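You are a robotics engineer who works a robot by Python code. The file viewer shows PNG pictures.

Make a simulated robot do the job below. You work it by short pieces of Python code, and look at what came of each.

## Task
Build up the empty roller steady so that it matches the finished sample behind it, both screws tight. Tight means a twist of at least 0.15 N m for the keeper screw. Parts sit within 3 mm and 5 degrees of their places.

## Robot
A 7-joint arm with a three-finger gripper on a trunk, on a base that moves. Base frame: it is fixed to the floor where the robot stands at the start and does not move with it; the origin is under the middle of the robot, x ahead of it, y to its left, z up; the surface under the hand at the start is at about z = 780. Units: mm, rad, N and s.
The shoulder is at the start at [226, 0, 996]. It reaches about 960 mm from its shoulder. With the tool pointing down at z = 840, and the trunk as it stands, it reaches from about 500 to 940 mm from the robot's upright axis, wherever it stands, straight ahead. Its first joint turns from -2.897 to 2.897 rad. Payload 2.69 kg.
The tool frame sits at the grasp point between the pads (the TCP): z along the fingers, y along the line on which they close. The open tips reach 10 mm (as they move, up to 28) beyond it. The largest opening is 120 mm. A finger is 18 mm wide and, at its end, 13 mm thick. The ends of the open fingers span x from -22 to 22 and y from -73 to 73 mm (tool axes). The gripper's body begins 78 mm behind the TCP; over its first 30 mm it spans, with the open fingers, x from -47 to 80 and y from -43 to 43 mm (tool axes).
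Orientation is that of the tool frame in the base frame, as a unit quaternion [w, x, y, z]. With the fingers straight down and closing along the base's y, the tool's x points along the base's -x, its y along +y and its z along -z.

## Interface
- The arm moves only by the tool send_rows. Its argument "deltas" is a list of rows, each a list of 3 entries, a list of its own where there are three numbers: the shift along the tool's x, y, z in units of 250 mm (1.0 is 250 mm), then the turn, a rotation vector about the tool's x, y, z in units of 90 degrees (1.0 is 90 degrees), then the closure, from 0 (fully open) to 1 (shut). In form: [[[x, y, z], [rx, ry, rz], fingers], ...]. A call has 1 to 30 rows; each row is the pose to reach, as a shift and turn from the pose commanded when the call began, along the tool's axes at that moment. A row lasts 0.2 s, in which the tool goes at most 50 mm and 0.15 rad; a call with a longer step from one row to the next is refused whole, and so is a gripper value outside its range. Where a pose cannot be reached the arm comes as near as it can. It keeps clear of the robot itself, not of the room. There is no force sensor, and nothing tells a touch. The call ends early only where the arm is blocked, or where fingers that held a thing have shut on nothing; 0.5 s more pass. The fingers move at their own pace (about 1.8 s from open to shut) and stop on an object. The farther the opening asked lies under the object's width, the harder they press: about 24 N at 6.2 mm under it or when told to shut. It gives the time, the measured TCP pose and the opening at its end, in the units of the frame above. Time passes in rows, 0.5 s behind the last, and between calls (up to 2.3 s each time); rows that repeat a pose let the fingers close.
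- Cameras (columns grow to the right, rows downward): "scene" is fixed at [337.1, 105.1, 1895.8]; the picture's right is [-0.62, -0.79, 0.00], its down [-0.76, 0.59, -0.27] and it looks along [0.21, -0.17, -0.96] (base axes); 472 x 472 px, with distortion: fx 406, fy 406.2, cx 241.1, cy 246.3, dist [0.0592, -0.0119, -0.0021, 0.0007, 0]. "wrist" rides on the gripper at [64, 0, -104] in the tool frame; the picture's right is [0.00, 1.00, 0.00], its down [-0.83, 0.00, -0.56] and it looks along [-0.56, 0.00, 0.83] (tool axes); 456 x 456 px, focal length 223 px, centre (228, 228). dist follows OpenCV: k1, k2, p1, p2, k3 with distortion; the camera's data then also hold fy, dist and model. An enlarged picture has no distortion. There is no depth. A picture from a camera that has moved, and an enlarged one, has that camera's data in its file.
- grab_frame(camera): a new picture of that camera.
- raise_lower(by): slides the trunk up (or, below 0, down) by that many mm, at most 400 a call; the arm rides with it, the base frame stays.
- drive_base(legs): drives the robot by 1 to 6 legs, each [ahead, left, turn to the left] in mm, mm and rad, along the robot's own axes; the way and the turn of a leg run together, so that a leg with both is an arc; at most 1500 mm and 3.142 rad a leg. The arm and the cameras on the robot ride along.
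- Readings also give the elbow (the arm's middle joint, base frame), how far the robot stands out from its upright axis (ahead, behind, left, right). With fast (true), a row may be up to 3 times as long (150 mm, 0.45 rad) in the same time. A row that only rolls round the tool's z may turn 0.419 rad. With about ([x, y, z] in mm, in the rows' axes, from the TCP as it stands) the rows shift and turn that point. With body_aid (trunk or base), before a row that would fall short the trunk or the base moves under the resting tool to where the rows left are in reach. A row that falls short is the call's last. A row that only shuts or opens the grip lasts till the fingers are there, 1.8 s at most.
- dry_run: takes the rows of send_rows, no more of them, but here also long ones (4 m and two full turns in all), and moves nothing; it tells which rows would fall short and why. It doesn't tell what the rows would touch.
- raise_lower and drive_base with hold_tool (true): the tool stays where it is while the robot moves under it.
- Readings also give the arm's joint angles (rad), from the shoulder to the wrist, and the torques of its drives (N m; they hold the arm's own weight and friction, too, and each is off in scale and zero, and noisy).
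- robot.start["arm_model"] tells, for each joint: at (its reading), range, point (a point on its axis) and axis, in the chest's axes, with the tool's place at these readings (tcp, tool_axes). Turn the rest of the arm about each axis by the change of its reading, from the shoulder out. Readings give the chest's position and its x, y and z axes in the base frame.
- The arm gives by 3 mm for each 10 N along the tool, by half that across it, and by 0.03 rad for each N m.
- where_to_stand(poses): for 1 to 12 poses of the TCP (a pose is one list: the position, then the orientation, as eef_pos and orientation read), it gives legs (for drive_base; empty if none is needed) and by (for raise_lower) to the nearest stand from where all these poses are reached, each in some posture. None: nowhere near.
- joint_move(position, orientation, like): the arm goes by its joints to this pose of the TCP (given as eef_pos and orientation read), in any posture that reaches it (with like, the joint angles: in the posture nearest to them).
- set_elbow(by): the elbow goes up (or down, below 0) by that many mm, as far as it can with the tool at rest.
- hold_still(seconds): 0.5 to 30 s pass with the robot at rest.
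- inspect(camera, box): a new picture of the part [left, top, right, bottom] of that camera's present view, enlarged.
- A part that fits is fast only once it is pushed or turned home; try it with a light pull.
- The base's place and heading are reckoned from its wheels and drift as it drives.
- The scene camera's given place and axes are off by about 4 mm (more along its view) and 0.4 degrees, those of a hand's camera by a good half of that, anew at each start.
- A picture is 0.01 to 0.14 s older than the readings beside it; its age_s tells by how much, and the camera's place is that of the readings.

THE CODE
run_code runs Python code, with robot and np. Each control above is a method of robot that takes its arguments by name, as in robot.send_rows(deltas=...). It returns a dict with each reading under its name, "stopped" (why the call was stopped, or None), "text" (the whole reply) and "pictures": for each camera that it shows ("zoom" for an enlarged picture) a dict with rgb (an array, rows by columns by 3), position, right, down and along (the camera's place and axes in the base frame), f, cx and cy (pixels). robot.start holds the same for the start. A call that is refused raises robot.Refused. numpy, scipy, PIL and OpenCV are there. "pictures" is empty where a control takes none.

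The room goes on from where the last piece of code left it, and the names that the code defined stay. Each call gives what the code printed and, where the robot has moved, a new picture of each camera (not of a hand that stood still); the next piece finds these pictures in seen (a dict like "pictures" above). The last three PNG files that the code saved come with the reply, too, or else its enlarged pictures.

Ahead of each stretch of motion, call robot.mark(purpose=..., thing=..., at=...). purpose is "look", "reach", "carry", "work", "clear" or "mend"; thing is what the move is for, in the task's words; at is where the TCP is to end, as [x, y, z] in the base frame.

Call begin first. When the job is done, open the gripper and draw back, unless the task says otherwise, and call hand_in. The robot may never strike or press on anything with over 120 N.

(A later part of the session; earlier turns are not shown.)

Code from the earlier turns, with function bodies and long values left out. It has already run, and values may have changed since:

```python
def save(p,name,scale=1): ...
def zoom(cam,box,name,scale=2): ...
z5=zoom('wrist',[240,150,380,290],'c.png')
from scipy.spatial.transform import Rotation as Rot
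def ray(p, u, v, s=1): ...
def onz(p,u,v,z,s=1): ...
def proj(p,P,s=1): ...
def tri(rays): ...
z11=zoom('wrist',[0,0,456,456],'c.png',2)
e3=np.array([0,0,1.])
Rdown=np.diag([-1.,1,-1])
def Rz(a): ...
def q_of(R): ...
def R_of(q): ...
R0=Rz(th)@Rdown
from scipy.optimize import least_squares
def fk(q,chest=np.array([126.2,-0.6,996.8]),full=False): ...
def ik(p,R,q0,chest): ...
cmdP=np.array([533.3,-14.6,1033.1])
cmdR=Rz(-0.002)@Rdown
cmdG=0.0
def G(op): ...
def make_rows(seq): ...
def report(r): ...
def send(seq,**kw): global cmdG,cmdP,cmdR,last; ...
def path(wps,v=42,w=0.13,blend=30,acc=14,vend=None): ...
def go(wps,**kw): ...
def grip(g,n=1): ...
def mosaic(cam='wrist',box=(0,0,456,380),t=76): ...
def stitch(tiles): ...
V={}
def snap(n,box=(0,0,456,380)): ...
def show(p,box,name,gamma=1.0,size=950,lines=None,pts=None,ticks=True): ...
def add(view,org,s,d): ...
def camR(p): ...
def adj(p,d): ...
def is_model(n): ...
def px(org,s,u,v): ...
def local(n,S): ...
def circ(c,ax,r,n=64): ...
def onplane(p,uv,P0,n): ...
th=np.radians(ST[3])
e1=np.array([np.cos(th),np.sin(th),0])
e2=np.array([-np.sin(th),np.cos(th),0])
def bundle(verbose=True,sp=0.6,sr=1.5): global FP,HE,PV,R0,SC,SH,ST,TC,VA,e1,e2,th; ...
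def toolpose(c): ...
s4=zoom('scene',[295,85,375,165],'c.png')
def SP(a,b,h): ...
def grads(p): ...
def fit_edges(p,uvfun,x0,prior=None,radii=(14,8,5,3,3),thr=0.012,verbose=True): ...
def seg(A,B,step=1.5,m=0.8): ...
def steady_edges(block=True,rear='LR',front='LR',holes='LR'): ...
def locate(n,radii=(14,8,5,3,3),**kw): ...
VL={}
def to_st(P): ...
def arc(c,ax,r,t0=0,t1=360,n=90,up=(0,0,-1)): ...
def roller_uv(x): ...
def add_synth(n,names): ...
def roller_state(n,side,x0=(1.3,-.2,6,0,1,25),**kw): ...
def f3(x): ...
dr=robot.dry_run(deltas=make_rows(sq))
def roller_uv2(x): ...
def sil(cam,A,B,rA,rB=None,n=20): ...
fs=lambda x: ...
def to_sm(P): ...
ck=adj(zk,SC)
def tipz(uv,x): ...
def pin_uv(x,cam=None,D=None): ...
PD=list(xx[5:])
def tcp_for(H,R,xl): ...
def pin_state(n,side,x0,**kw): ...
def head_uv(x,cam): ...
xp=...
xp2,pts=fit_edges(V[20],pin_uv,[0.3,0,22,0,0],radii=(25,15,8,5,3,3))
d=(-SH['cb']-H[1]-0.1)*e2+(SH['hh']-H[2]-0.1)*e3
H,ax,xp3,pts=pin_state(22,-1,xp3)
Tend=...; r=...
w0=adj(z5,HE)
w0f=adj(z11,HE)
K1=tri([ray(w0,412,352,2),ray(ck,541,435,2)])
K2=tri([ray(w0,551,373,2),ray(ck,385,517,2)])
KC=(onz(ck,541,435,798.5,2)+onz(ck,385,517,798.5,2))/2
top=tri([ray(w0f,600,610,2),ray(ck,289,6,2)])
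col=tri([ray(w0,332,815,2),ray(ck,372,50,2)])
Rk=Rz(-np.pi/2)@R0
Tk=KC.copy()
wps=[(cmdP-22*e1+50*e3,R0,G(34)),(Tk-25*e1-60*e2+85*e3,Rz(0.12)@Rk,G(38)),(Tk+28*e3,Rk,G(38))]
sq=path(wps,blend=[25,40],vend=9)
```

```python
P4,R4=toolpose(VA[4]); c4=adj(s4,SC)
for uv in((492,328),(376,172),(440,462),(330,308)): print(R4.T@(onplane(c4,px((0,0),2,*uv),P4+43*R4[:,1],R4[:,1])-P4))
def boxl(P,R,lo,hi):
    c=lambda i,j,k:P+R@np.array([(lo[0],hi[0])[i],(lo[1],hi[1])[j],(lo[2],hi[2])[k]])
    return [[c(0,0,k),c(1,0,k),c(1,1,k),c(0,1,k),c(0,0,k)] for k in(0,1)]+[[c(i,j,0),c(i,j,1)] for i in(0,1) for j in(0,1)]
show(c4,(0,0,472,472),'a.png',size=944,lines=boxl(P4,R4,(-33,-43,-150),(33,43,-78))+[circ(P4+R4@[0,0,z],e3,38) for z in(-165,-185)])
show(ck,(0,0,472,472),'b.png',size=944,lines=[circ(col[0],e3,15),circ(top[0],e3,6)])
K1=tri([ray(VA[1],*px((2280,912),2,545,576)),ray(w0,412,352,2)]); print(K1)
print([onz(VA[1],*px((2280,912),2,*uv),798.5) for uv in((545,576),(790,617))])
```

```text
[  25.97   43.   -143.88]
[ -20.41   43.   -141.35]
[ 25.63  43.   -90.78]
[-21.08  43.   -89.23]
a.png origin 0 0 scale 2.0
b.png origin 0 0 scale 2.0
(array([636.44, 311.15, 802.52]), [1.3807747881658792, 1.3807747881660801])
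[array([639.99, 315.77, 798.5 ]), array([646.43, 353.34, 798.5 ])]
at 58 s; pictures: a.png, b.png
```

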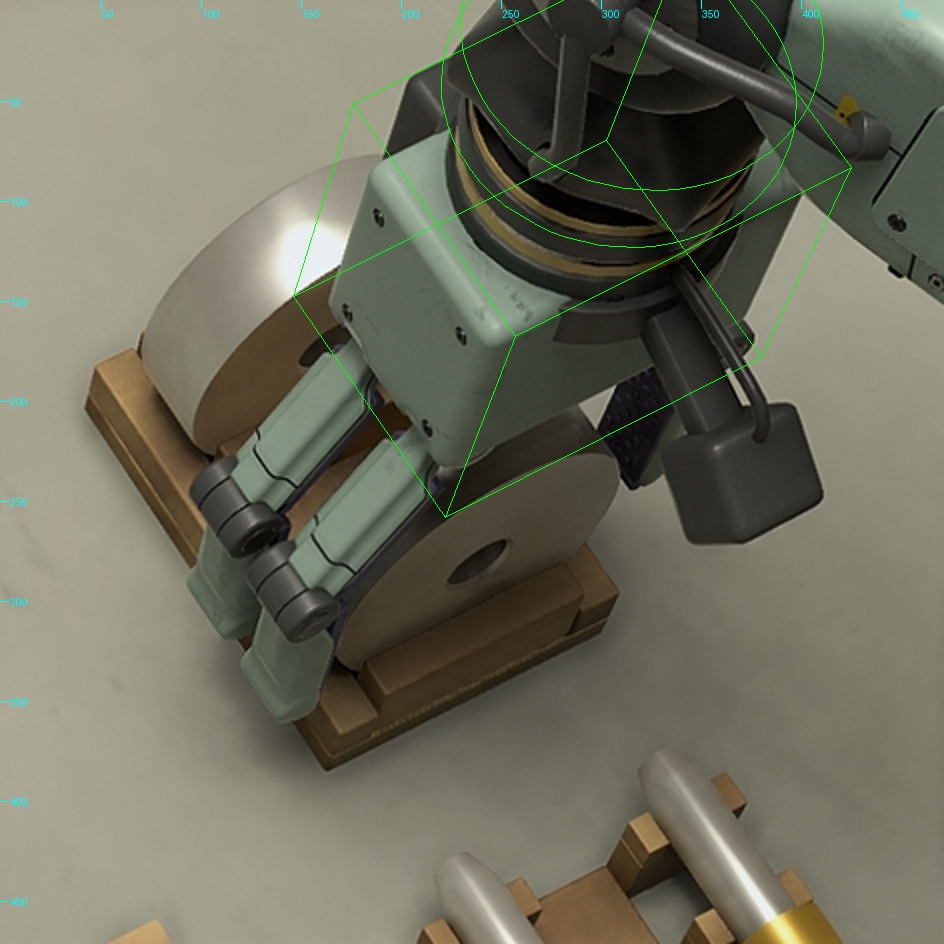

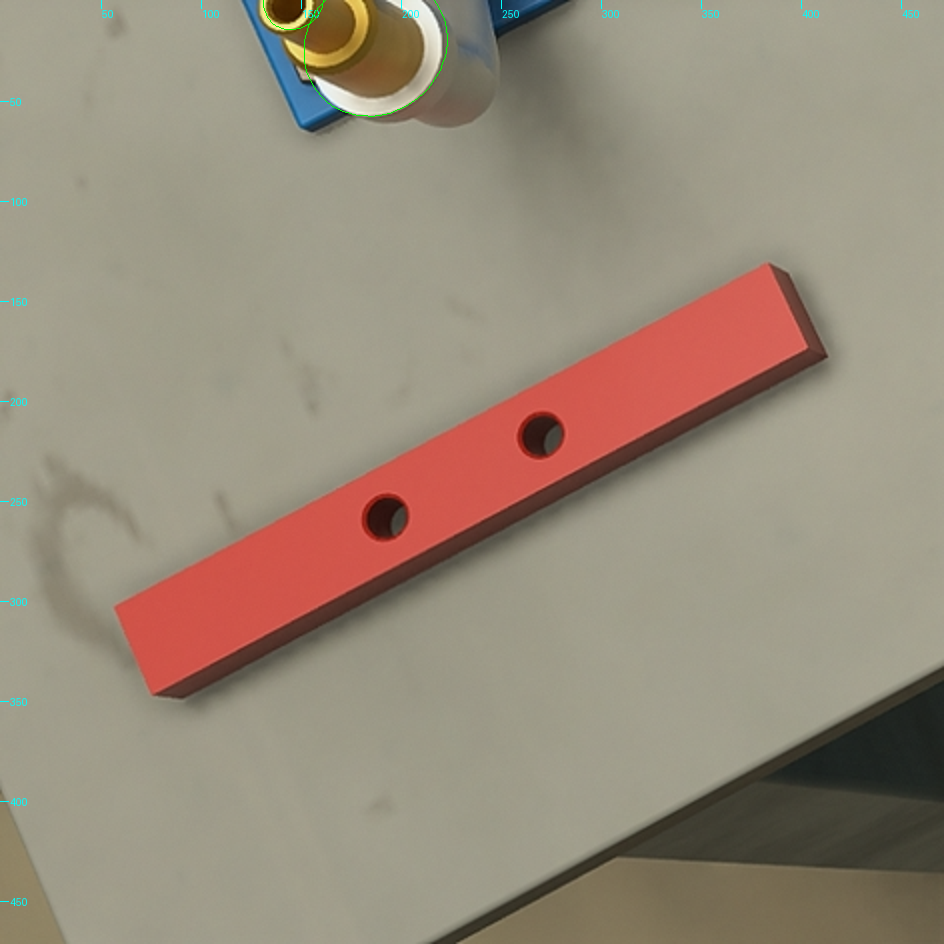

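```python
robot.mark(purpose='reach',thing='keeper',at=Tk.tolist())
wps=[(cmdP-24*e1+46*e3,R0,G(32)),(Tk-34*e1-140*e2+85*e3,Rk,G(38)),(Tk-26*e1-15*e2+62*e3,Rk,G(38)),(Tk+28*e3,Rk,G(38))]
r=go(wps,blend=[24,50,22],vend=9)
snap(24)
KL,KW,KH=80.2,11.,18.
def keeper_curves(C,R,D=(80.2,11.,5.6),ends=(1,-1),xr=(-76,76)):
    # local: x along, y across, z=0 on top
    l,w,rh=D; cs=[seg([xr[0],s*w,0],[xr[1],s*w,0],2) for s in(1,-1)]+[seg([s*l,-10,0],[s*l,10,0],1) for s in ends]+[circ([s*SH['hs'],0,0],[0,0,1],rh,40) for s in(1,-1)]
    return [c@R.T+C for c in cs]
def keeper_uv(x,D=None): return [proj(TC,c) for c in keeper_curves(x[:3],Rot.from_rotvec(np.array(x[3:6])/100).as_matrix(),KD if D is None else D)]
KD=(80.2,11.,5.6)
xk,pts=fit_edges(V[24],keeper_uv,[0,0,41,0,0,0],radii=(35,25,15,8,5,3,3))
show(V[24],(500,200,2300,2200),'a.png',0.7,size=1000,pts=pts)
zz=zoom('scene',[30,230,160,360],'b.png',1.6)
```

```text
t 63.0 stop None pos [643.2, 335.4, 837.5] err [ 0.3   0.81 -2.  ] rot err mrad [-1.29  1.53 -0.09] open 38.0
  q [-0.464, 1.766, -1.714, 0.913, -1.326, 1.581, -0.04] tau [-0.27, 25.13, 7.71, -0.98, -0.03, -0.27, -0.16]
edges 274 found 244 inliers 218 rms 0.37 x [-0.7   0.75 39.82 -0.94  1.04 -0.13] sd [0.02 0.01 0.06 0.76 0.1  0.02]
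a.png origin 500 200 scale 0.5
at 63 s; pictures: scene, wrist, a.png, b.png
```

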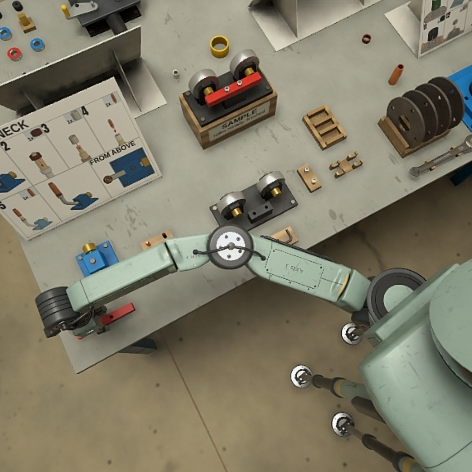

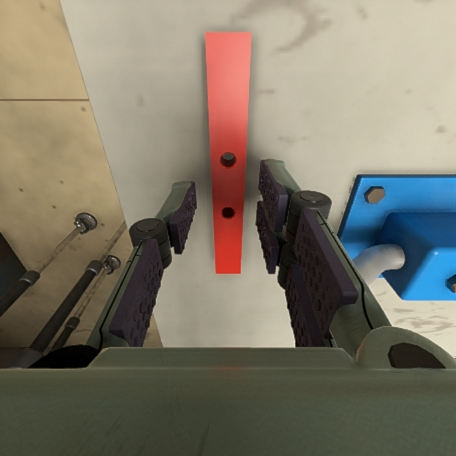

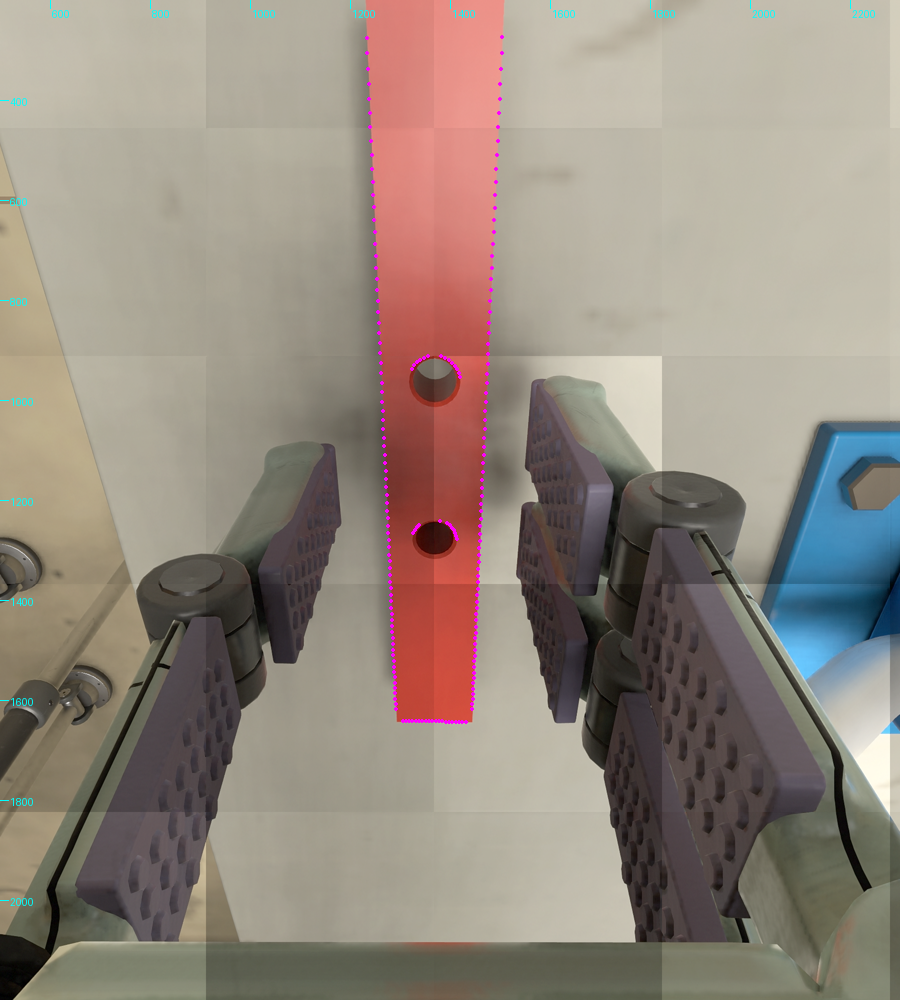

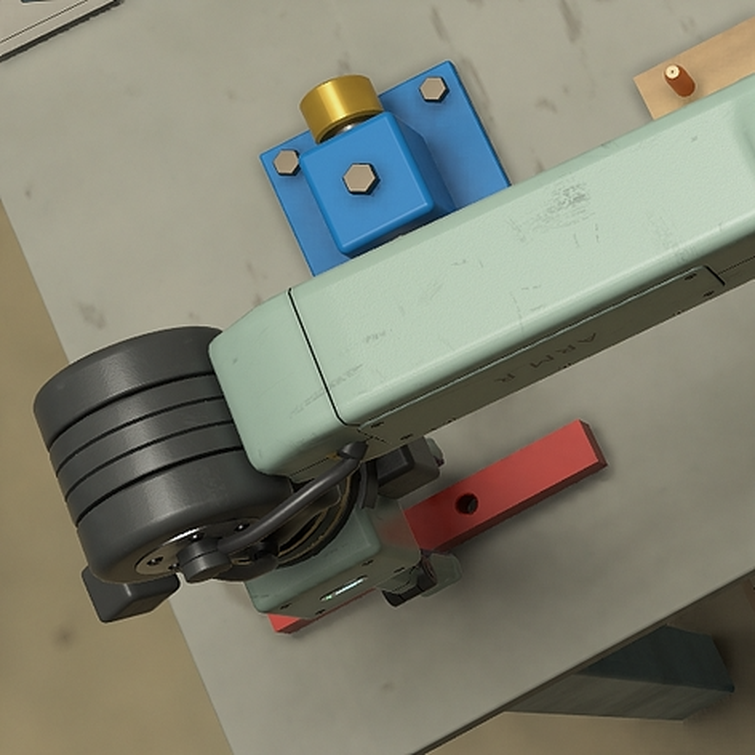

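```python
d=cmdR@np.array([xk[0],xk[1]+0.15,xk[2]-15])
r=go([(cmdP+d,cmdR,G(32))],v=10,acc=8,vend=4)
r=grip(G(12))
snap(25)
xx,pts=fit_edges(V[25],lambda x:keeper_uv(x[:6],x[6:]),[0,0,15,0,0.5,0,80.2,11,5.4],radii=(30,15,8,5,3,3),prior=lambda x:np.r_[x[3]/0.1,(x[6]-80.2)/0.01])
show(V[25],(1100,800,1650,1600),'a.png',0.7,size=1000,pts=pts)
```

```text
t 64.0 stop None pos [644.9, 334.6, 814.1] err [ 1.23  0.84 -0.58] rot err mrad [ 0.    0.   -0.09] open 32.5
  q [-0.454, 1.738, -1.726, 0.939, -1.344, 1.546, -0.028] tau [-0.07, 24.76, 7.93, -1.11, -0.06, -0.27, -0.14]
t 64.8 stop None pos [645.2, 334.4, 814.0] err [ 1.53  0.64 -0.68] rot err mrad [ 0.    0.   -0.09] open 21.8
  q [-0.454, 1.738, -1.726, 0.939, -1.344, 1.545, -0.028] tau [-0.72, 25.14, 8.29, -1.23, 0.17, -0.18, -0.22]
edges 274 found 274 inliers 265 rms 0.55 x [ 0.34 -0.12 17.39  0.   -0.49 -0.15 80.2  11.08  4.56] sd [0.02 0.01 0.04 0.1  0.06 0.03 0.01 0.01 0.02]
a.png origin 1100 800 scale 1.25
at 65 s; pictures: scene, wrist, a.png
```

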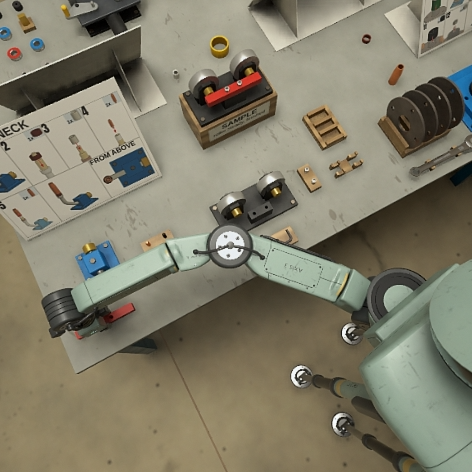

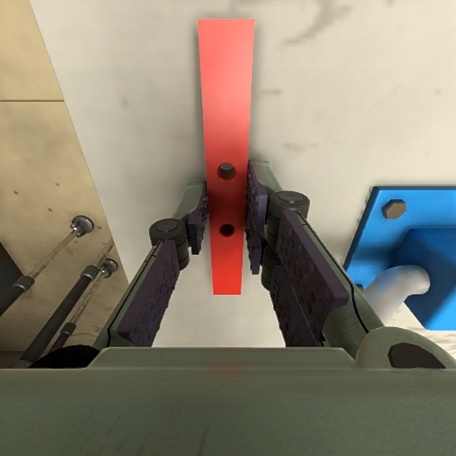

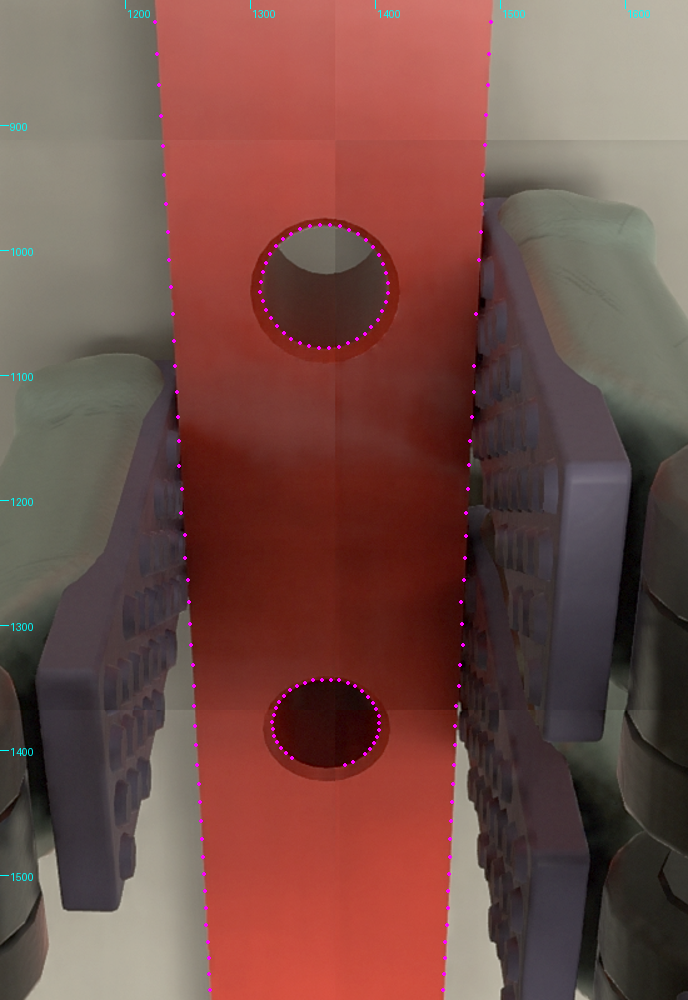

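```python
def keeper_curves(C,R,D,ends=(1,-1),xr=(-76,76),holes=(1,-1)):
    # local: x along, y across, z=0 on top, z into the bar
    l,w,ri,ro=D; cs=[seg([xr[0],s*w,0],[xr[1],s*w,0],2) for s in(1,-1)]+[seg([s*l,-10,0],[s*l,10,0],1) for s in ends]+[circ([s*SH['hs'],0,z],[0,0,1],rr,40) for s in holes for z,rr in((0,ro),(ro-ri,ri))]
    return [c@R.T+C for c in cs]
xx,pts=fit_edges(V[25],lambda x:keeper_uv(x[:6],x[6:]),[0.2,-.1,17.3,0,-0.4,-.15,80.2,11.08,4.6,5.3],radii=(4,3,3),thr=0.008,prior=lambda x:np.r_[x[3]/0.1])
KD=tuple(xx[6:]); xk=xx[:6]
Tk2=tcp_for(SP(-2.5,0,SH['bh']+18+5),Rk,xk[:3])
robot.mark(purpose='carry',thing='keeper',at=tcp_for(SP(0,0,SH['bh']+18),Rk,xk[:3]).tolist())
r=go([(cmdP-4*e1+22*e3,Rk,cmdG),(cmdP-26*e1-50*e2+70*e3,Rk,cmdG),(Tk2-40*e1+200*e2+30*e3,Rk,cmdG),(Tk2-12*e1+15*e2+20*e3,Rk,cmdG),(Tk2,Rk,cmdG)],v=40,acc=10,vend=7,blend=[10,35,80,12])
def keeper_state(n,x0,**kw):
    P,R,p1=locate(n,rear='',**kw); x,pts=fit_edges(V[n],keeper_uv,x0,radii=(6,4,3,3),thr=0.008,prior=lambda x:np.r_[x[3]/0.1])
    Rl=R@Rot.from_rotvec(x[3:6]/100).as_matrix(); C=P+R@x[:3]
    hs=[to_st(C+Rl@[s*SH['hs'],0,18]) for s in(1,-1)]; ax=Rz(th).T@Rl[:,0]
    print('hole bottoms',hs,'axis',ax*100,'want h',SH['bh']); return (hs[0]+hs[1])/2,ax,x,np.r_[p1,pts]
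snap(26); c,ax,xk,pts=keeper_state(26,xk,block=False)
show(V[26],(600,0,2400,2100),'a.png',0.6,size=1050,pts=pts)
```

```text
edges 356 found 354 inliers 343 rms 0.3 x [ 0.2  -0.11 16.94  0.    0.15 -0.13 80.18 11.03  4.56  5.35] sd [0.05 0.01 0.1  0.1  0.05 0.02 0.07 0.01 0.01 0.01]
t 68.9 stop None pos [616.2, -175.0, 875.5] err [ 0.03  0.86 -1.15] rot err mrad [-1.29  1.53 -0.09] open 21.8
  q [1.063, 1.798, -1.354, 2.169, -1.26, 1.616, -0.265] tau [-0.08, 14.86, 10.84, -2.06, 0.07, -0.3, -0.19]
edges 336 found 193 inliers 161 rms 0.48 x [ 0.82  0.59  0.14  1.28 -2.3   1.31] sd [0.1  0.08 0.07 0.59 0.57 0.46]
tool seen [ 614.76 -177.06  877.83] minus cmd [-1.41 -1.2   1.18] rot vs cmd mrad [ 0.01  1.06 -2.6 ]
edges 356 found 354 inliers 345 rms 0.41 x [ 0.23 -0.12 16.85 -0.01  0.17 -0.14] sd [0.01 0.01 0.03 0.1  0.06 0.02]
hole bottoms [array([-3.7 , 17.7 , 48.07]), array([ -3.74, -20.43,  48.02])] axis [  0.12 100.     0.15] want h 41.777324125237584
a.png origin 600 0 scale 0.5
at 69 s; pictures: scene, wrist, a.png
```

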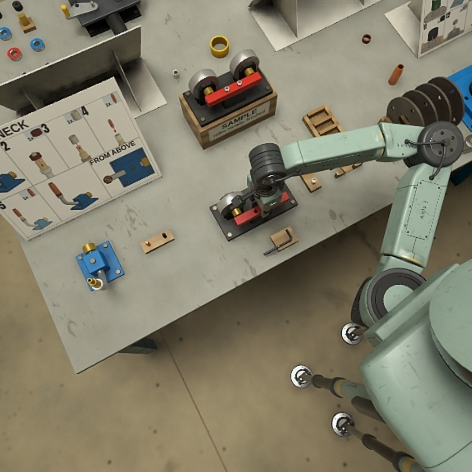

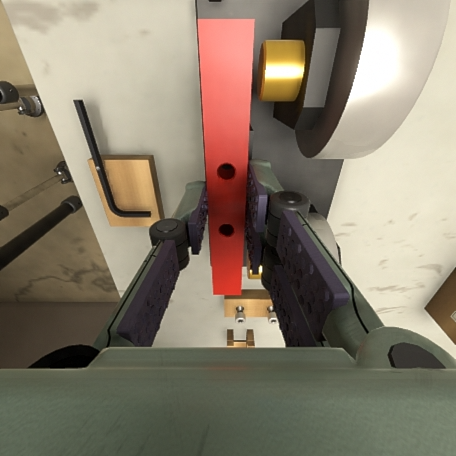

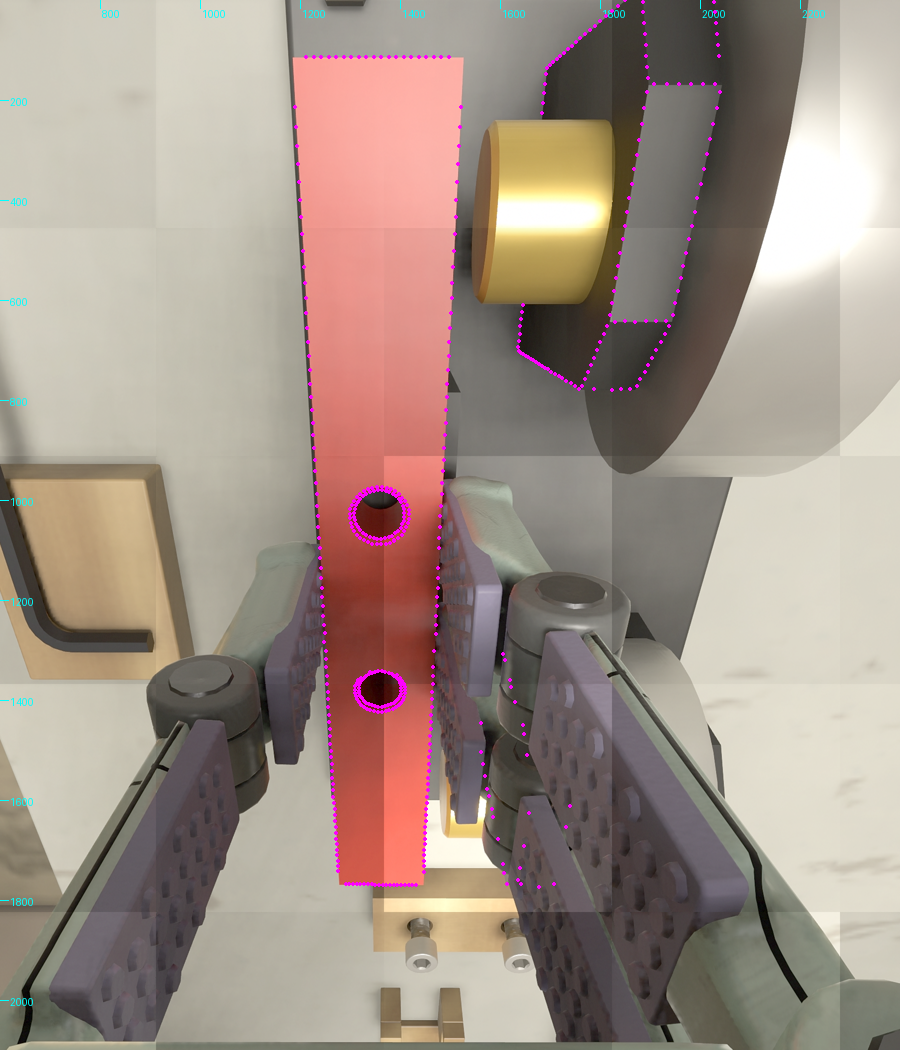

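```python
print([ (n,proj(VL[26],FP[n])[0].round(1)) for n in('sb_flb','sb_flt','sb_frt','scr1','scr2')])
d=-c[0]*e1-c[1]*e2+(SH['bh']+1.5-c[2])*e3
P=cmdP.copy(); r=send([(P+d*0.6,Rk,cmdG),(P+d,Rk,cmdG)])
snap(27); c,ax,xk,pts=keeper_state(27,xk,block=False,front='L')
show(V[27],(1250,1650,1750,2050),'a.png',0.8,size=750,pts=[proj(VL[27],FP[n])[0] for n in('sb_flb','sb_flt','sb_frt','scr1','scr2')])
show(VL[27],(1260,930,1460,1130),'b.png',0.45,size=600,lines=[circ(SP(0,SH['hs'],SH['bh']),e3,4.0),circ(SP(0,SH['hs'],SH['bh']),e3,4.7)])
```

```text
[('sb_flb', array([1347.5, 1737.5])), ('sb_flt', array([1346.5, 1797. ])), ('sb_frt', array([1347.8, 1903.3])), ('scr1', array([1443.7, 1928.7])), ('scr2', array([1642.1, 1928.3]))]
t 69.6 stop None pos [619.5, -175.7, 870.8] err [-0.57 -0.56 -1.08] rot err mrad [-1.29  1.53 -0.09] open 21.8
  q [1.054, 1.794, -1.37, 2.161, -1.272, 1.611, -0.269] tau [-0.41, 14.97, 11.03, -1.96, -0.04, -0.27, -0.16]
edges 168 found 130 inliers 128 rms 0.34 x [ 0.29 -0.1   0.91  0.55 -1.53  0.08] sd [0.08 0.08 0.07 0.63 0.6  0.59]
tool seen [ 618.9  -176.34  872.73] minus cmd [-1.16 -1.2   0.85] rot vs cmd mrad [-1.8   2.42 -1.13]
edges 356 found 355 inliers 344 rms 0.39 x [ 0.24 -0.11 16.84 -0.01  0.14 -0.14] sd [0.01 0.01 0.03 0.1  0.06 0.02]
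hole bottoms [array([ 0.21, 19.03, 42.94]), array([  0.22, -19.09,  42.98])] axis [ -0.03 100.    -0.08] want h 41.777324125237584
a.png origin 1250 1650 scale 1.5
b.png origin 1260 930 scale 3.0
at 70 s; pictures: scene, wrist, a.png, b.png
```

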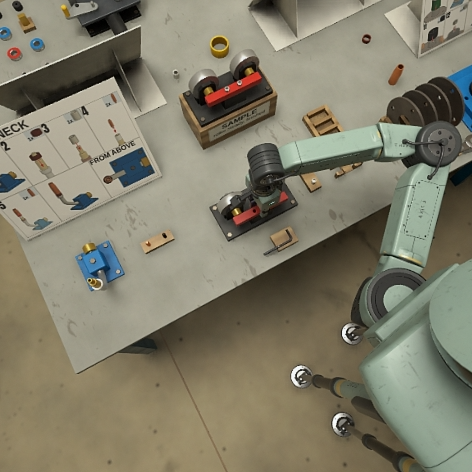

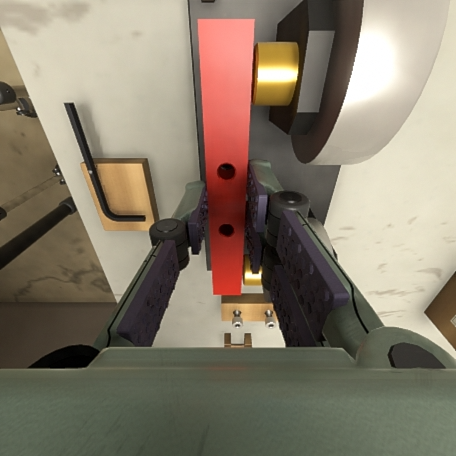

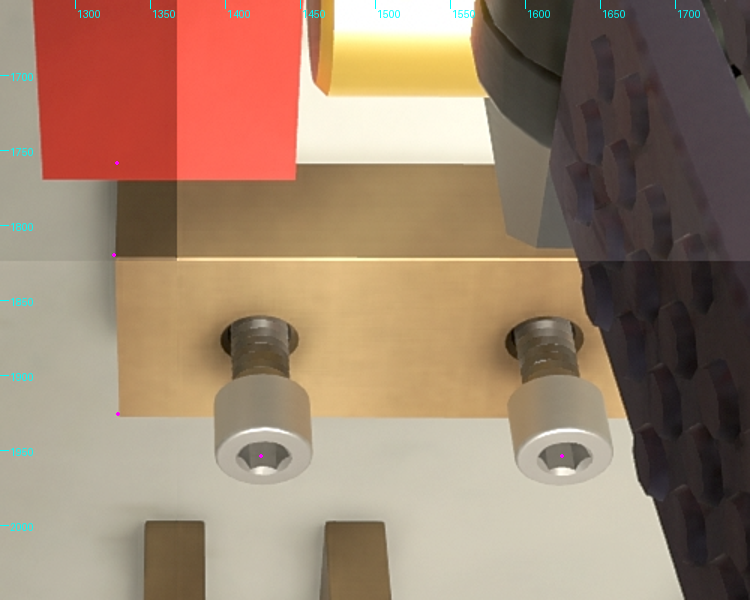

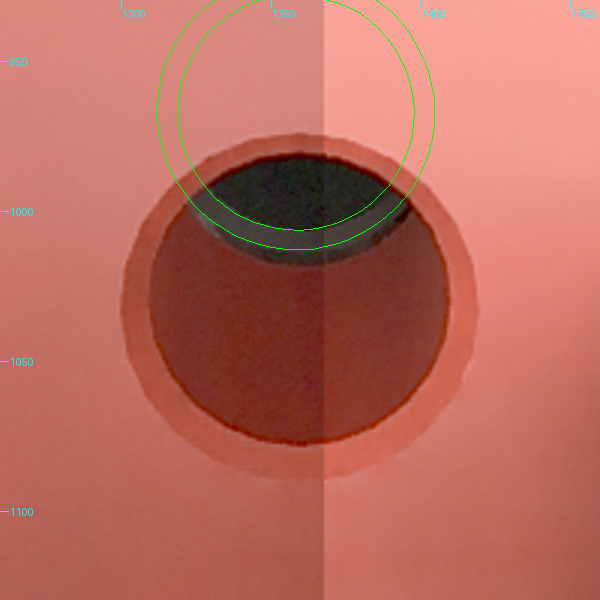

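```python
r=send([(cmdP-1.9*e3-0.1*e1,Rk,cmdG)])
snap(28); c,ax,xk,pts=keeper_state(28,xk,block=False,front='L')
if np.hypot(c[0],c[1])<0.45:
    robot.mark(purpose='clear',thing='keeper',at=cmdP.tolist())
    r=grip(G(30))
    snap(29); c,ax,xk2,pts=keeper_state(29,xk,block=False,front='L')
show(VL[28],(1260,930,1460,1130),'b.png',0.45,size=400,lines=[circ(SP(0,SH['hs'],SH['bh']),e3,4.0),circ(SP(0,SH['hs'],SH['bh']),e3,4.7)])
print(dr.keys())
```

```text
t 70.1 stop None pos [619.6, -174.7, 870.5] err [-0.37  0.42  0.52] rot err mrad [ 0.    0.   -0.09] open 21.8
  q [1.054, 1.792, -1.372, 2.162, -1.276, 1.607, -0.267] tau [-0.77, 14.74, 9.86, -1.94, -0.1, -0.34, -0.17]
edges 168 found 128 inliers 128 rms 0.36 x [ 0.98 -0.09  0.56  0.07  0.04 -0.34] sd [0.08 0.08 0.06 0.58 0.56 0.65]
tool seen [ 619.09 -176.38  871.76] minus cmd [-0.88 -1.25  1.78] rot vs cmd mrad [-1.07  0.43 -1.5 ]
edges 356 found 355 inliers 342 rms 0.38 x [ 0.24 -0.11 16.83 -0.01  0.12 -0.15] sd [0.01 0.01 0.03 0.1  0.06 0.02]
hole bottoms [array([ 0.46, 19.06, 41.99]), array([  0.46, -19.07,  41.99])] axis [  0.   100.     0.01] want h 41.777324125237584
b.png origin 1260 930 scale 2.0
dict_keys(['stopped', 'text', 'every row is in reach', 'pictures'])
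at 70 s; pictures: scene, wrist, b.png
```

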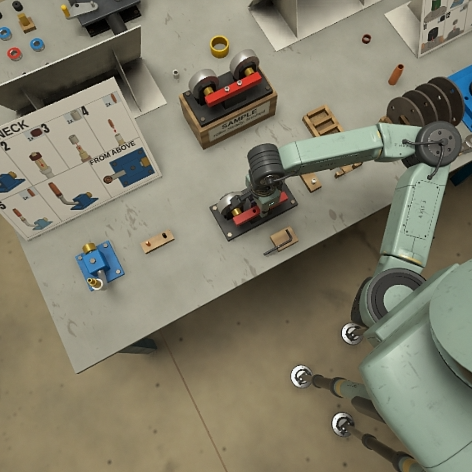

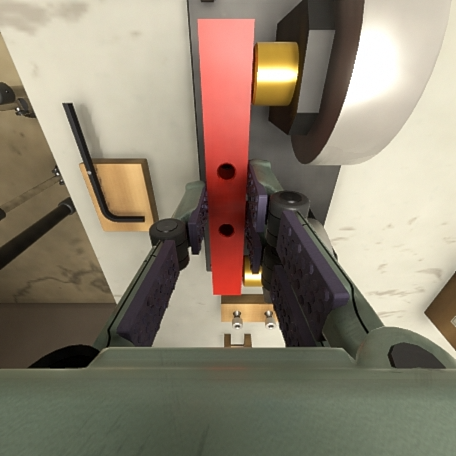

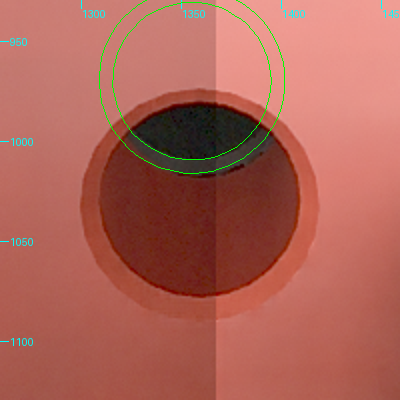

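```python
robot.mark(purpose='clear',thing='keeper',at=cmdP.tolist())
r=grip(G(30))
snap(29); c,ax,xk2,pts=keeper_state(29,xk,block=False,front='L')
S1=FP['scr1'].copy(); S2=FP['scr2'].copy(); print(S1,S2)
Ts=S1+19.5*e3-0.8*e2
robot.mark(purpose='reach',thing='keeper screw',at=Ts.tolist())
r=go([(cmdP+32*e3,Rk,G(30)),(cmdP+42*e3-22*e1-45*e2,Rz(0.3)@Rk,G(27)),(Ts+70*e3+10*e2-8*e1,Rz(-0.1)@R0,G(24)),(Ts+16*e3,R0,G(24))],blend=[14,20,25],vend=9,acc=10)
snap(30)
show(V[30],(1000,850,1750,1600),'a.png',0.8,size=975)
zz=zoom('scene',[215,165,295,245],'b.png',1.8)
```

```text
t 70.7 stop None pos [619.4, -174.1, 870.5] err [-0.57  1.02  0.52] rot err mrad [ 0.    0.   -0.09] open 29.8
  q [1.054, 1.791, -1.374, 2.162, -1.279, 1.606, -0.267] tau [-0.77, 14.54, 9.41, -2.0, 0.12, -0.11, -0.25]
edges 168 found 129 inliers 129 rms 0.34 x [ 0.89  0.48  1.53  0.31 -0.43 -0.55] sd [0.08 0.08 0.08 0.64 0.59 0.64]
tool seen [ 619.27 -176.29  870.77] minus cmd [-0.7  -1.17  0.79] rot vs cmd mrad [-1.31 -0.63 -1.17]
edges 356 found 356 inliers 350 rms 0.38 x [ 0.11 -0.29 15.81 -0.01  0.12 -0.14] sd [0.01 0.01 0.02 0.1  0.06 0.02]
hole bottoms [array([ 0.48, 19.05, 42.03]), array([  0.49, -19.08,  42.03])] axis [ -0.03 100.     0.01] want h 41.777324125237584
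[ 599.42 -361.    814.71] [ 639.05 -367.6   814.69]
t 74.6 stop None pos [598.2, -361.9, 849.1] err [-1.09 -0.12 -1.11] rot err mrad [2.16 1.83 0.15] open 24.0
  q [1.508, 1.723, -1.403, 2.136, -1.349, 1.627, -2.328] tau [-0.59, 14.49, 9.61, -1.19, 0.13, -0.09, -0.2]
a.png origin 1000 850 scale 1.3
at 75 s; pictures: scene, wrist, a.png, b.png
```

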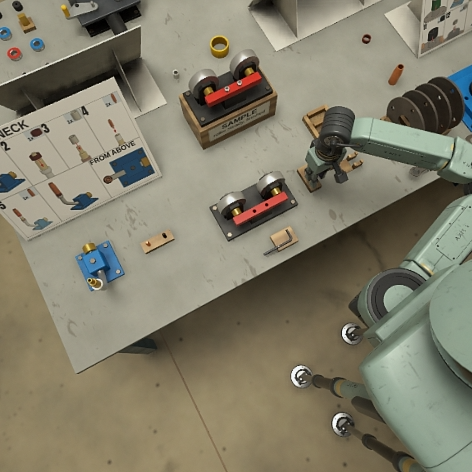

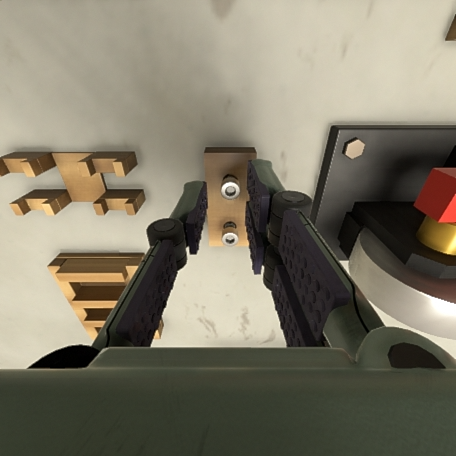

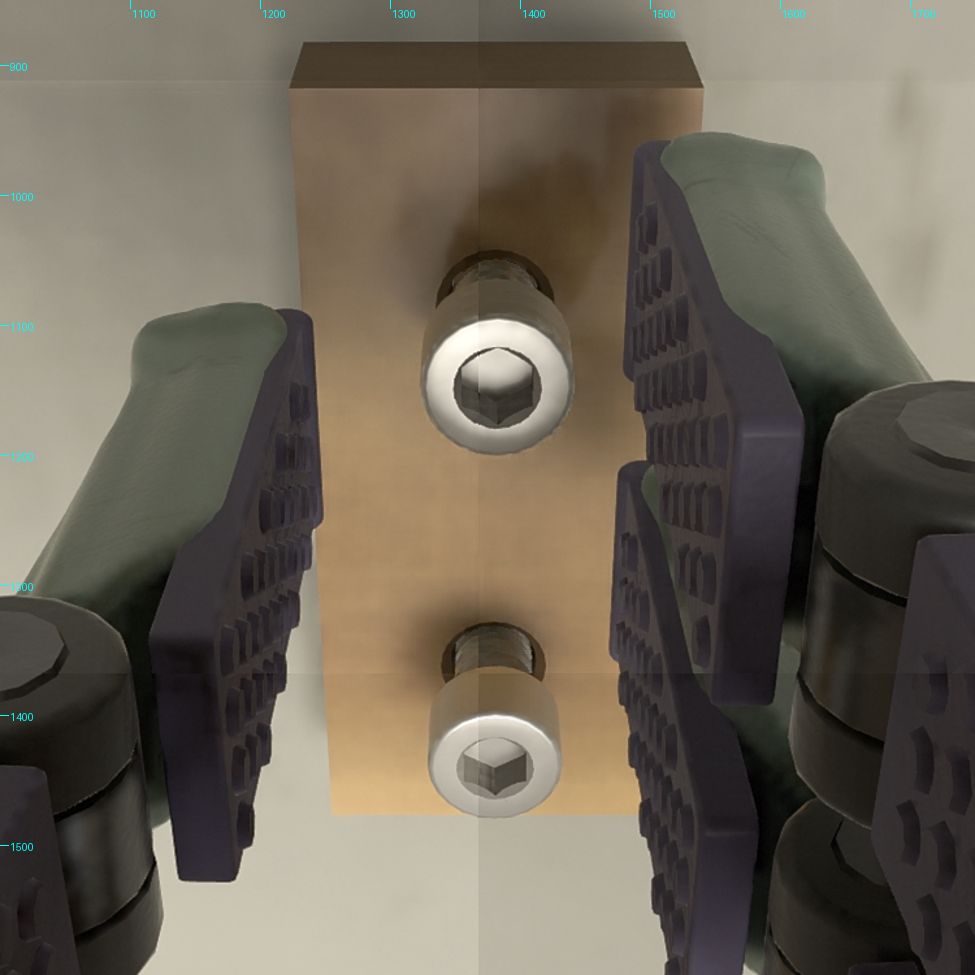

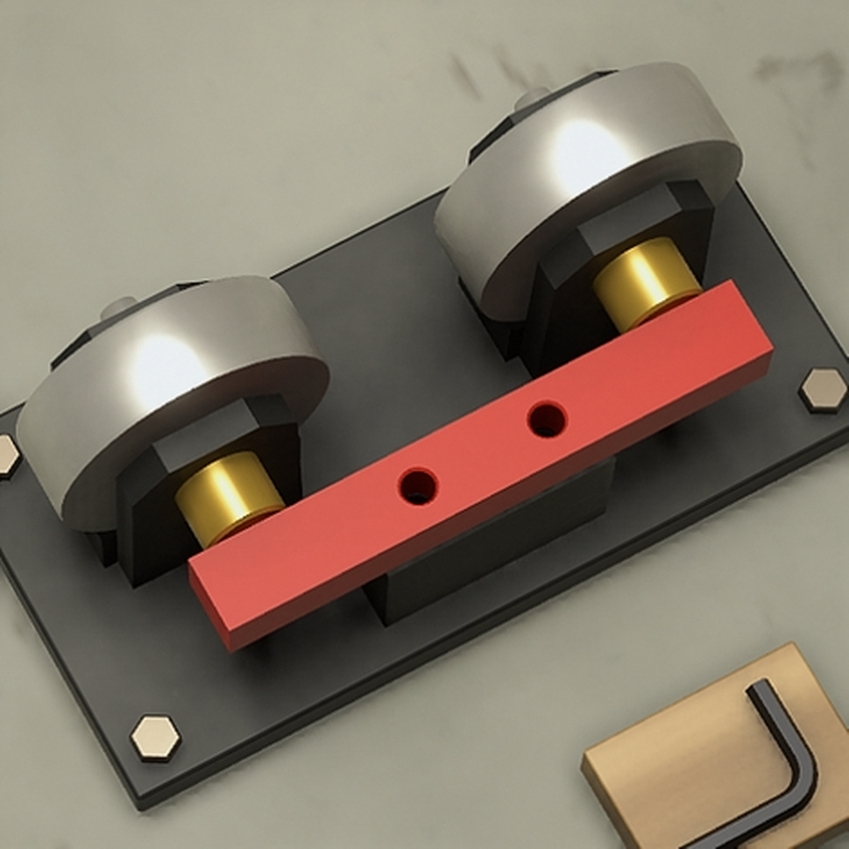

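```python
def locate_pts(n,d,org,s):
    names=list(d); U=np.array([px(org,s,*d[k]) for k in names]); X=np.array([FP[k] for k in names])
    f=lambda x:np.r_[(proj(adj(V[n],HE+x),X)-U).ravel()/1.5,x/np.r_[[1.]*3,[2.]*3]]
    s_=least_squares(f,np.zeros(6)); VL[n]=adj(V[n],HE+s_.x); print(s_.x,np.abs(s_.fun).max()); return toolpose(VL[n])
Pt,Rt=locate_pts(30,{'sb_frt':(289.5,88),'sb_flt':(704,88),'sb_frb':(303,42),'sb_flb':(685,42),'sb_rrt':(332,814),'scr1':(497,388),'scr2':(495,768)},(1000,850),1.3)
print(Rt.T@(S1-Pt),Pt-cmdP)
for uv in((421,385),(574,385),(454,388),(541,388),(455,660),(534,660),(442,660),(546,660)):
    z=S1[2] if uv[1]<500 else 797
    print(uv,Rz(th).T@(onz(VL[30],*px((1000,850),1.3,*uv),z)-S1))
print('tip',tipz(px((1000,850),1.3,635,143),22.3),tipz(px((1000,850),1.3,312,311),9))
show(V[12],(0,580,420,1220),'a.png',0.8,size=1000)
```

```text
[-0.24 -0.89 -0.33 -0.76 -0.31  0.06] 1.3496626950356283
[-0.31  2.2  36.02] [-0.65 -1.51  0.51]
(421, 385) [-0.05 -6.39  0.  ]
(574, 385) [-0.02  6.54  0.  ]
(454, 388) [ 0.23 -3.61  0.  ]
(541, 388) [0.25 3.76 0.  ]
(455, 660) [ 39.36  -3.9  -17.71]
(534, 660) [ 39.38   4.44 -17.71]
(442, 660) [ 39.35  -5.27 -17.71]
(546, 660) [ 39.39   5.71 -17.71]
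tip [22.3  12.2  28.86] [  9.   -12.39  29.29]
a.png origin 0 580 scale 1.5625
at 75 s; pictures: a.png
```

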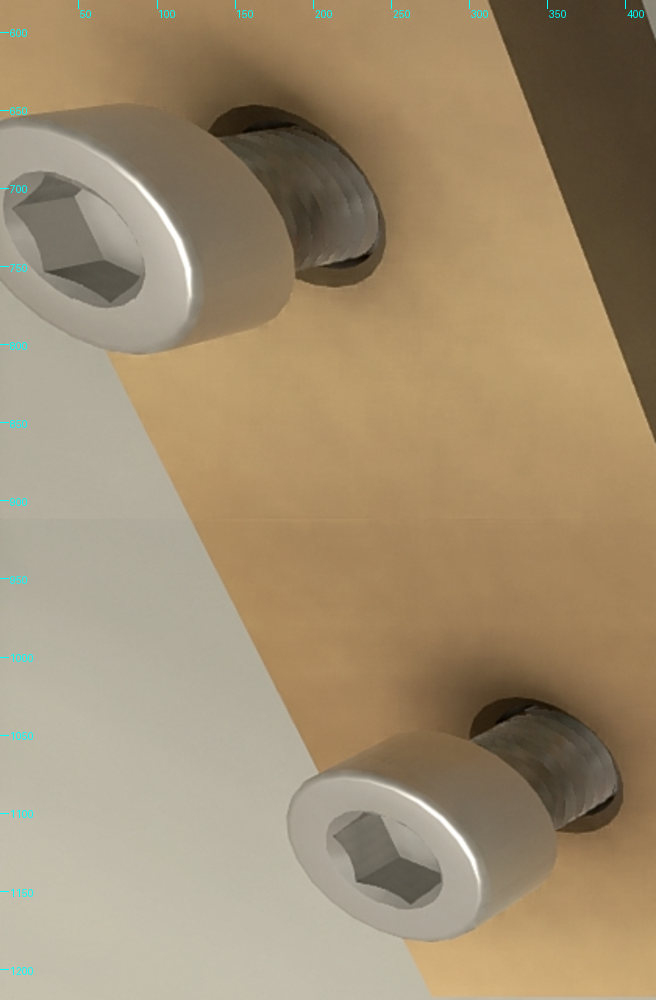

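```python
sl=Rt.T@(S1-Pt)
d=cmdR@(sl-np.array([0,0.6,21.0]))
r=go([(cmdP+d,cmdR,G(20))],v=8,acc=7,vend=4)
r=grip(1.0)
snap(31)
show(V[31],(1100,900,1650,1450),'a.png',0.8,size=990)
```

```text
t 75.4 stop None pos [599.7, -360.6, 834.7] err [-0.16 -0.34 -0.48] rot err mrad [4.32 3.65 0.15] open 20.8
  q [1.503, 1.705, -1.436, 2.145, -1.381, 1.607, -2.321] tau [-0.36, 14.91, 9.79, -0.59, 0.05, -0.25, -0.16]
t 76.2 stop None pos [599.7, -360.6, 834.8] err [-0.16 -0.34 -0.38] rot err mrad [4.32 3.65 0.15] open 10.8
  q [1.503, 1.705, -1.436, 2.145, -1.381, 1.607, -2.321] tau [-0.42, 15.09, 9.52, -0.85, 0.11, -0.16, -0.19]
a.png origin 1100 900 scale 1.8
at 76 s; pictures: scene, wrist, a.png
```

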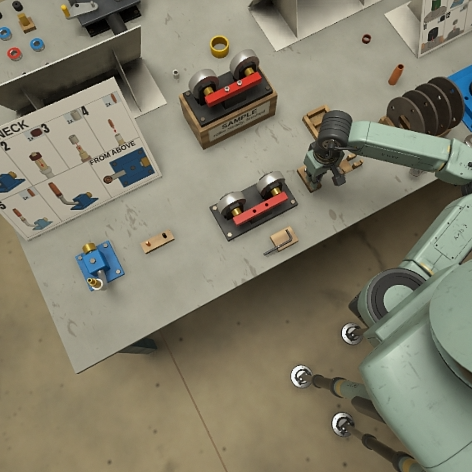

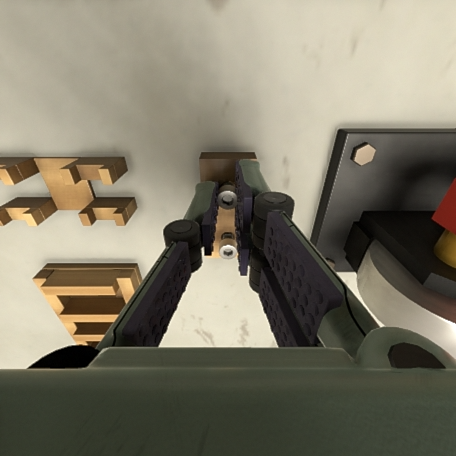

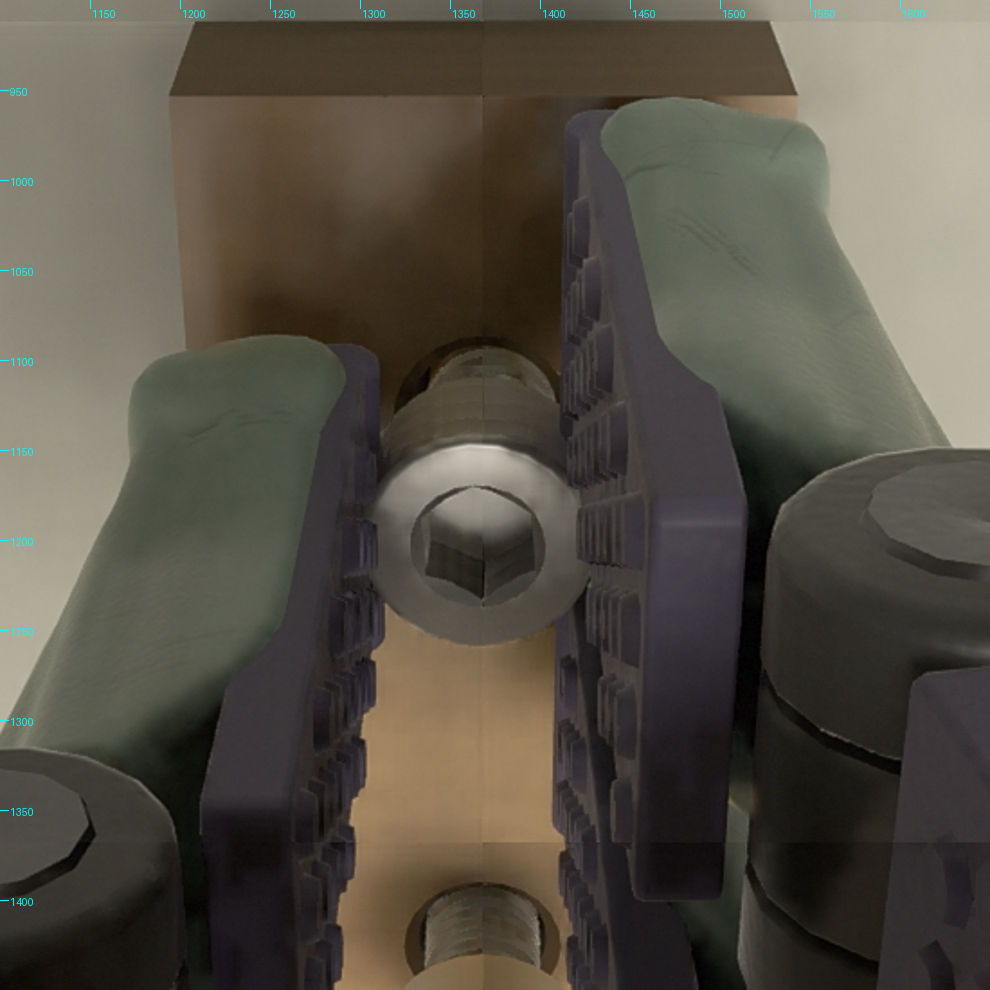

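```python
Pt,Rt=locate_pts(31,{'sb_frt':(169,96),'sb_flt':(798,96),'sb_frb':(195,21),'sb_flb':(768,21)},(1100,900),1.8)
hl=Rt.T@(onz(VL[31],*px((1100,900),1.8,478,546),S1[2])-Pt); print('head top in tool',hl,'tip',tipz(px((1100,900),1.8,566,113),22.3))
def Ry(deg): return Rz(np.radians(deg))@Rdown
Y0=46.
Tp=tcp_for(SP(0.3,SH['hs'],60+34+5),Ry(Y0),hl)
robot.mark(purpose='carry',thing='keeper screw',at=(Tp-23*e3).tolist())
r=go([(cmdP+75*e3,R0,1.0),(Tp-10*e1-25*e2+16*e3,Ry(Y0),1.0),(Tp,Ry(Y0),1.0)],v=38,acc=10,vend=7,blend=[37,12])
snap(32)
show(V[32],(600,400,2100,1900),'a.png',0.7,size=1000)
zz=zoom('scene',[215,165,295,245],'b.png',1.8)
```

```text
[-0.77 -0.22  0.44 -0.33 -0.41  0.41] 1.050862762998804
head top in tool [ 0.11  0.4  21.34] tip [22.3   5.05 27.98]
t 79.4 stop None pos [623.3, -156.7, 915.9] err [0.89 0.82 0.63] rot err mrad [ 0.    0.   -3.57] open 9.5
  q [0.988, 1.801, -1.264, 2.1, -1.215, 1.709, -2.77] tau [-0.15, 14.87, 9.38, -1.93, 0.01, -0.27, -0.17]
a.png origin 600 400 scale 0.6666666666666666
at 79 s; pictures: scene, wrist, a.png, b.png
```

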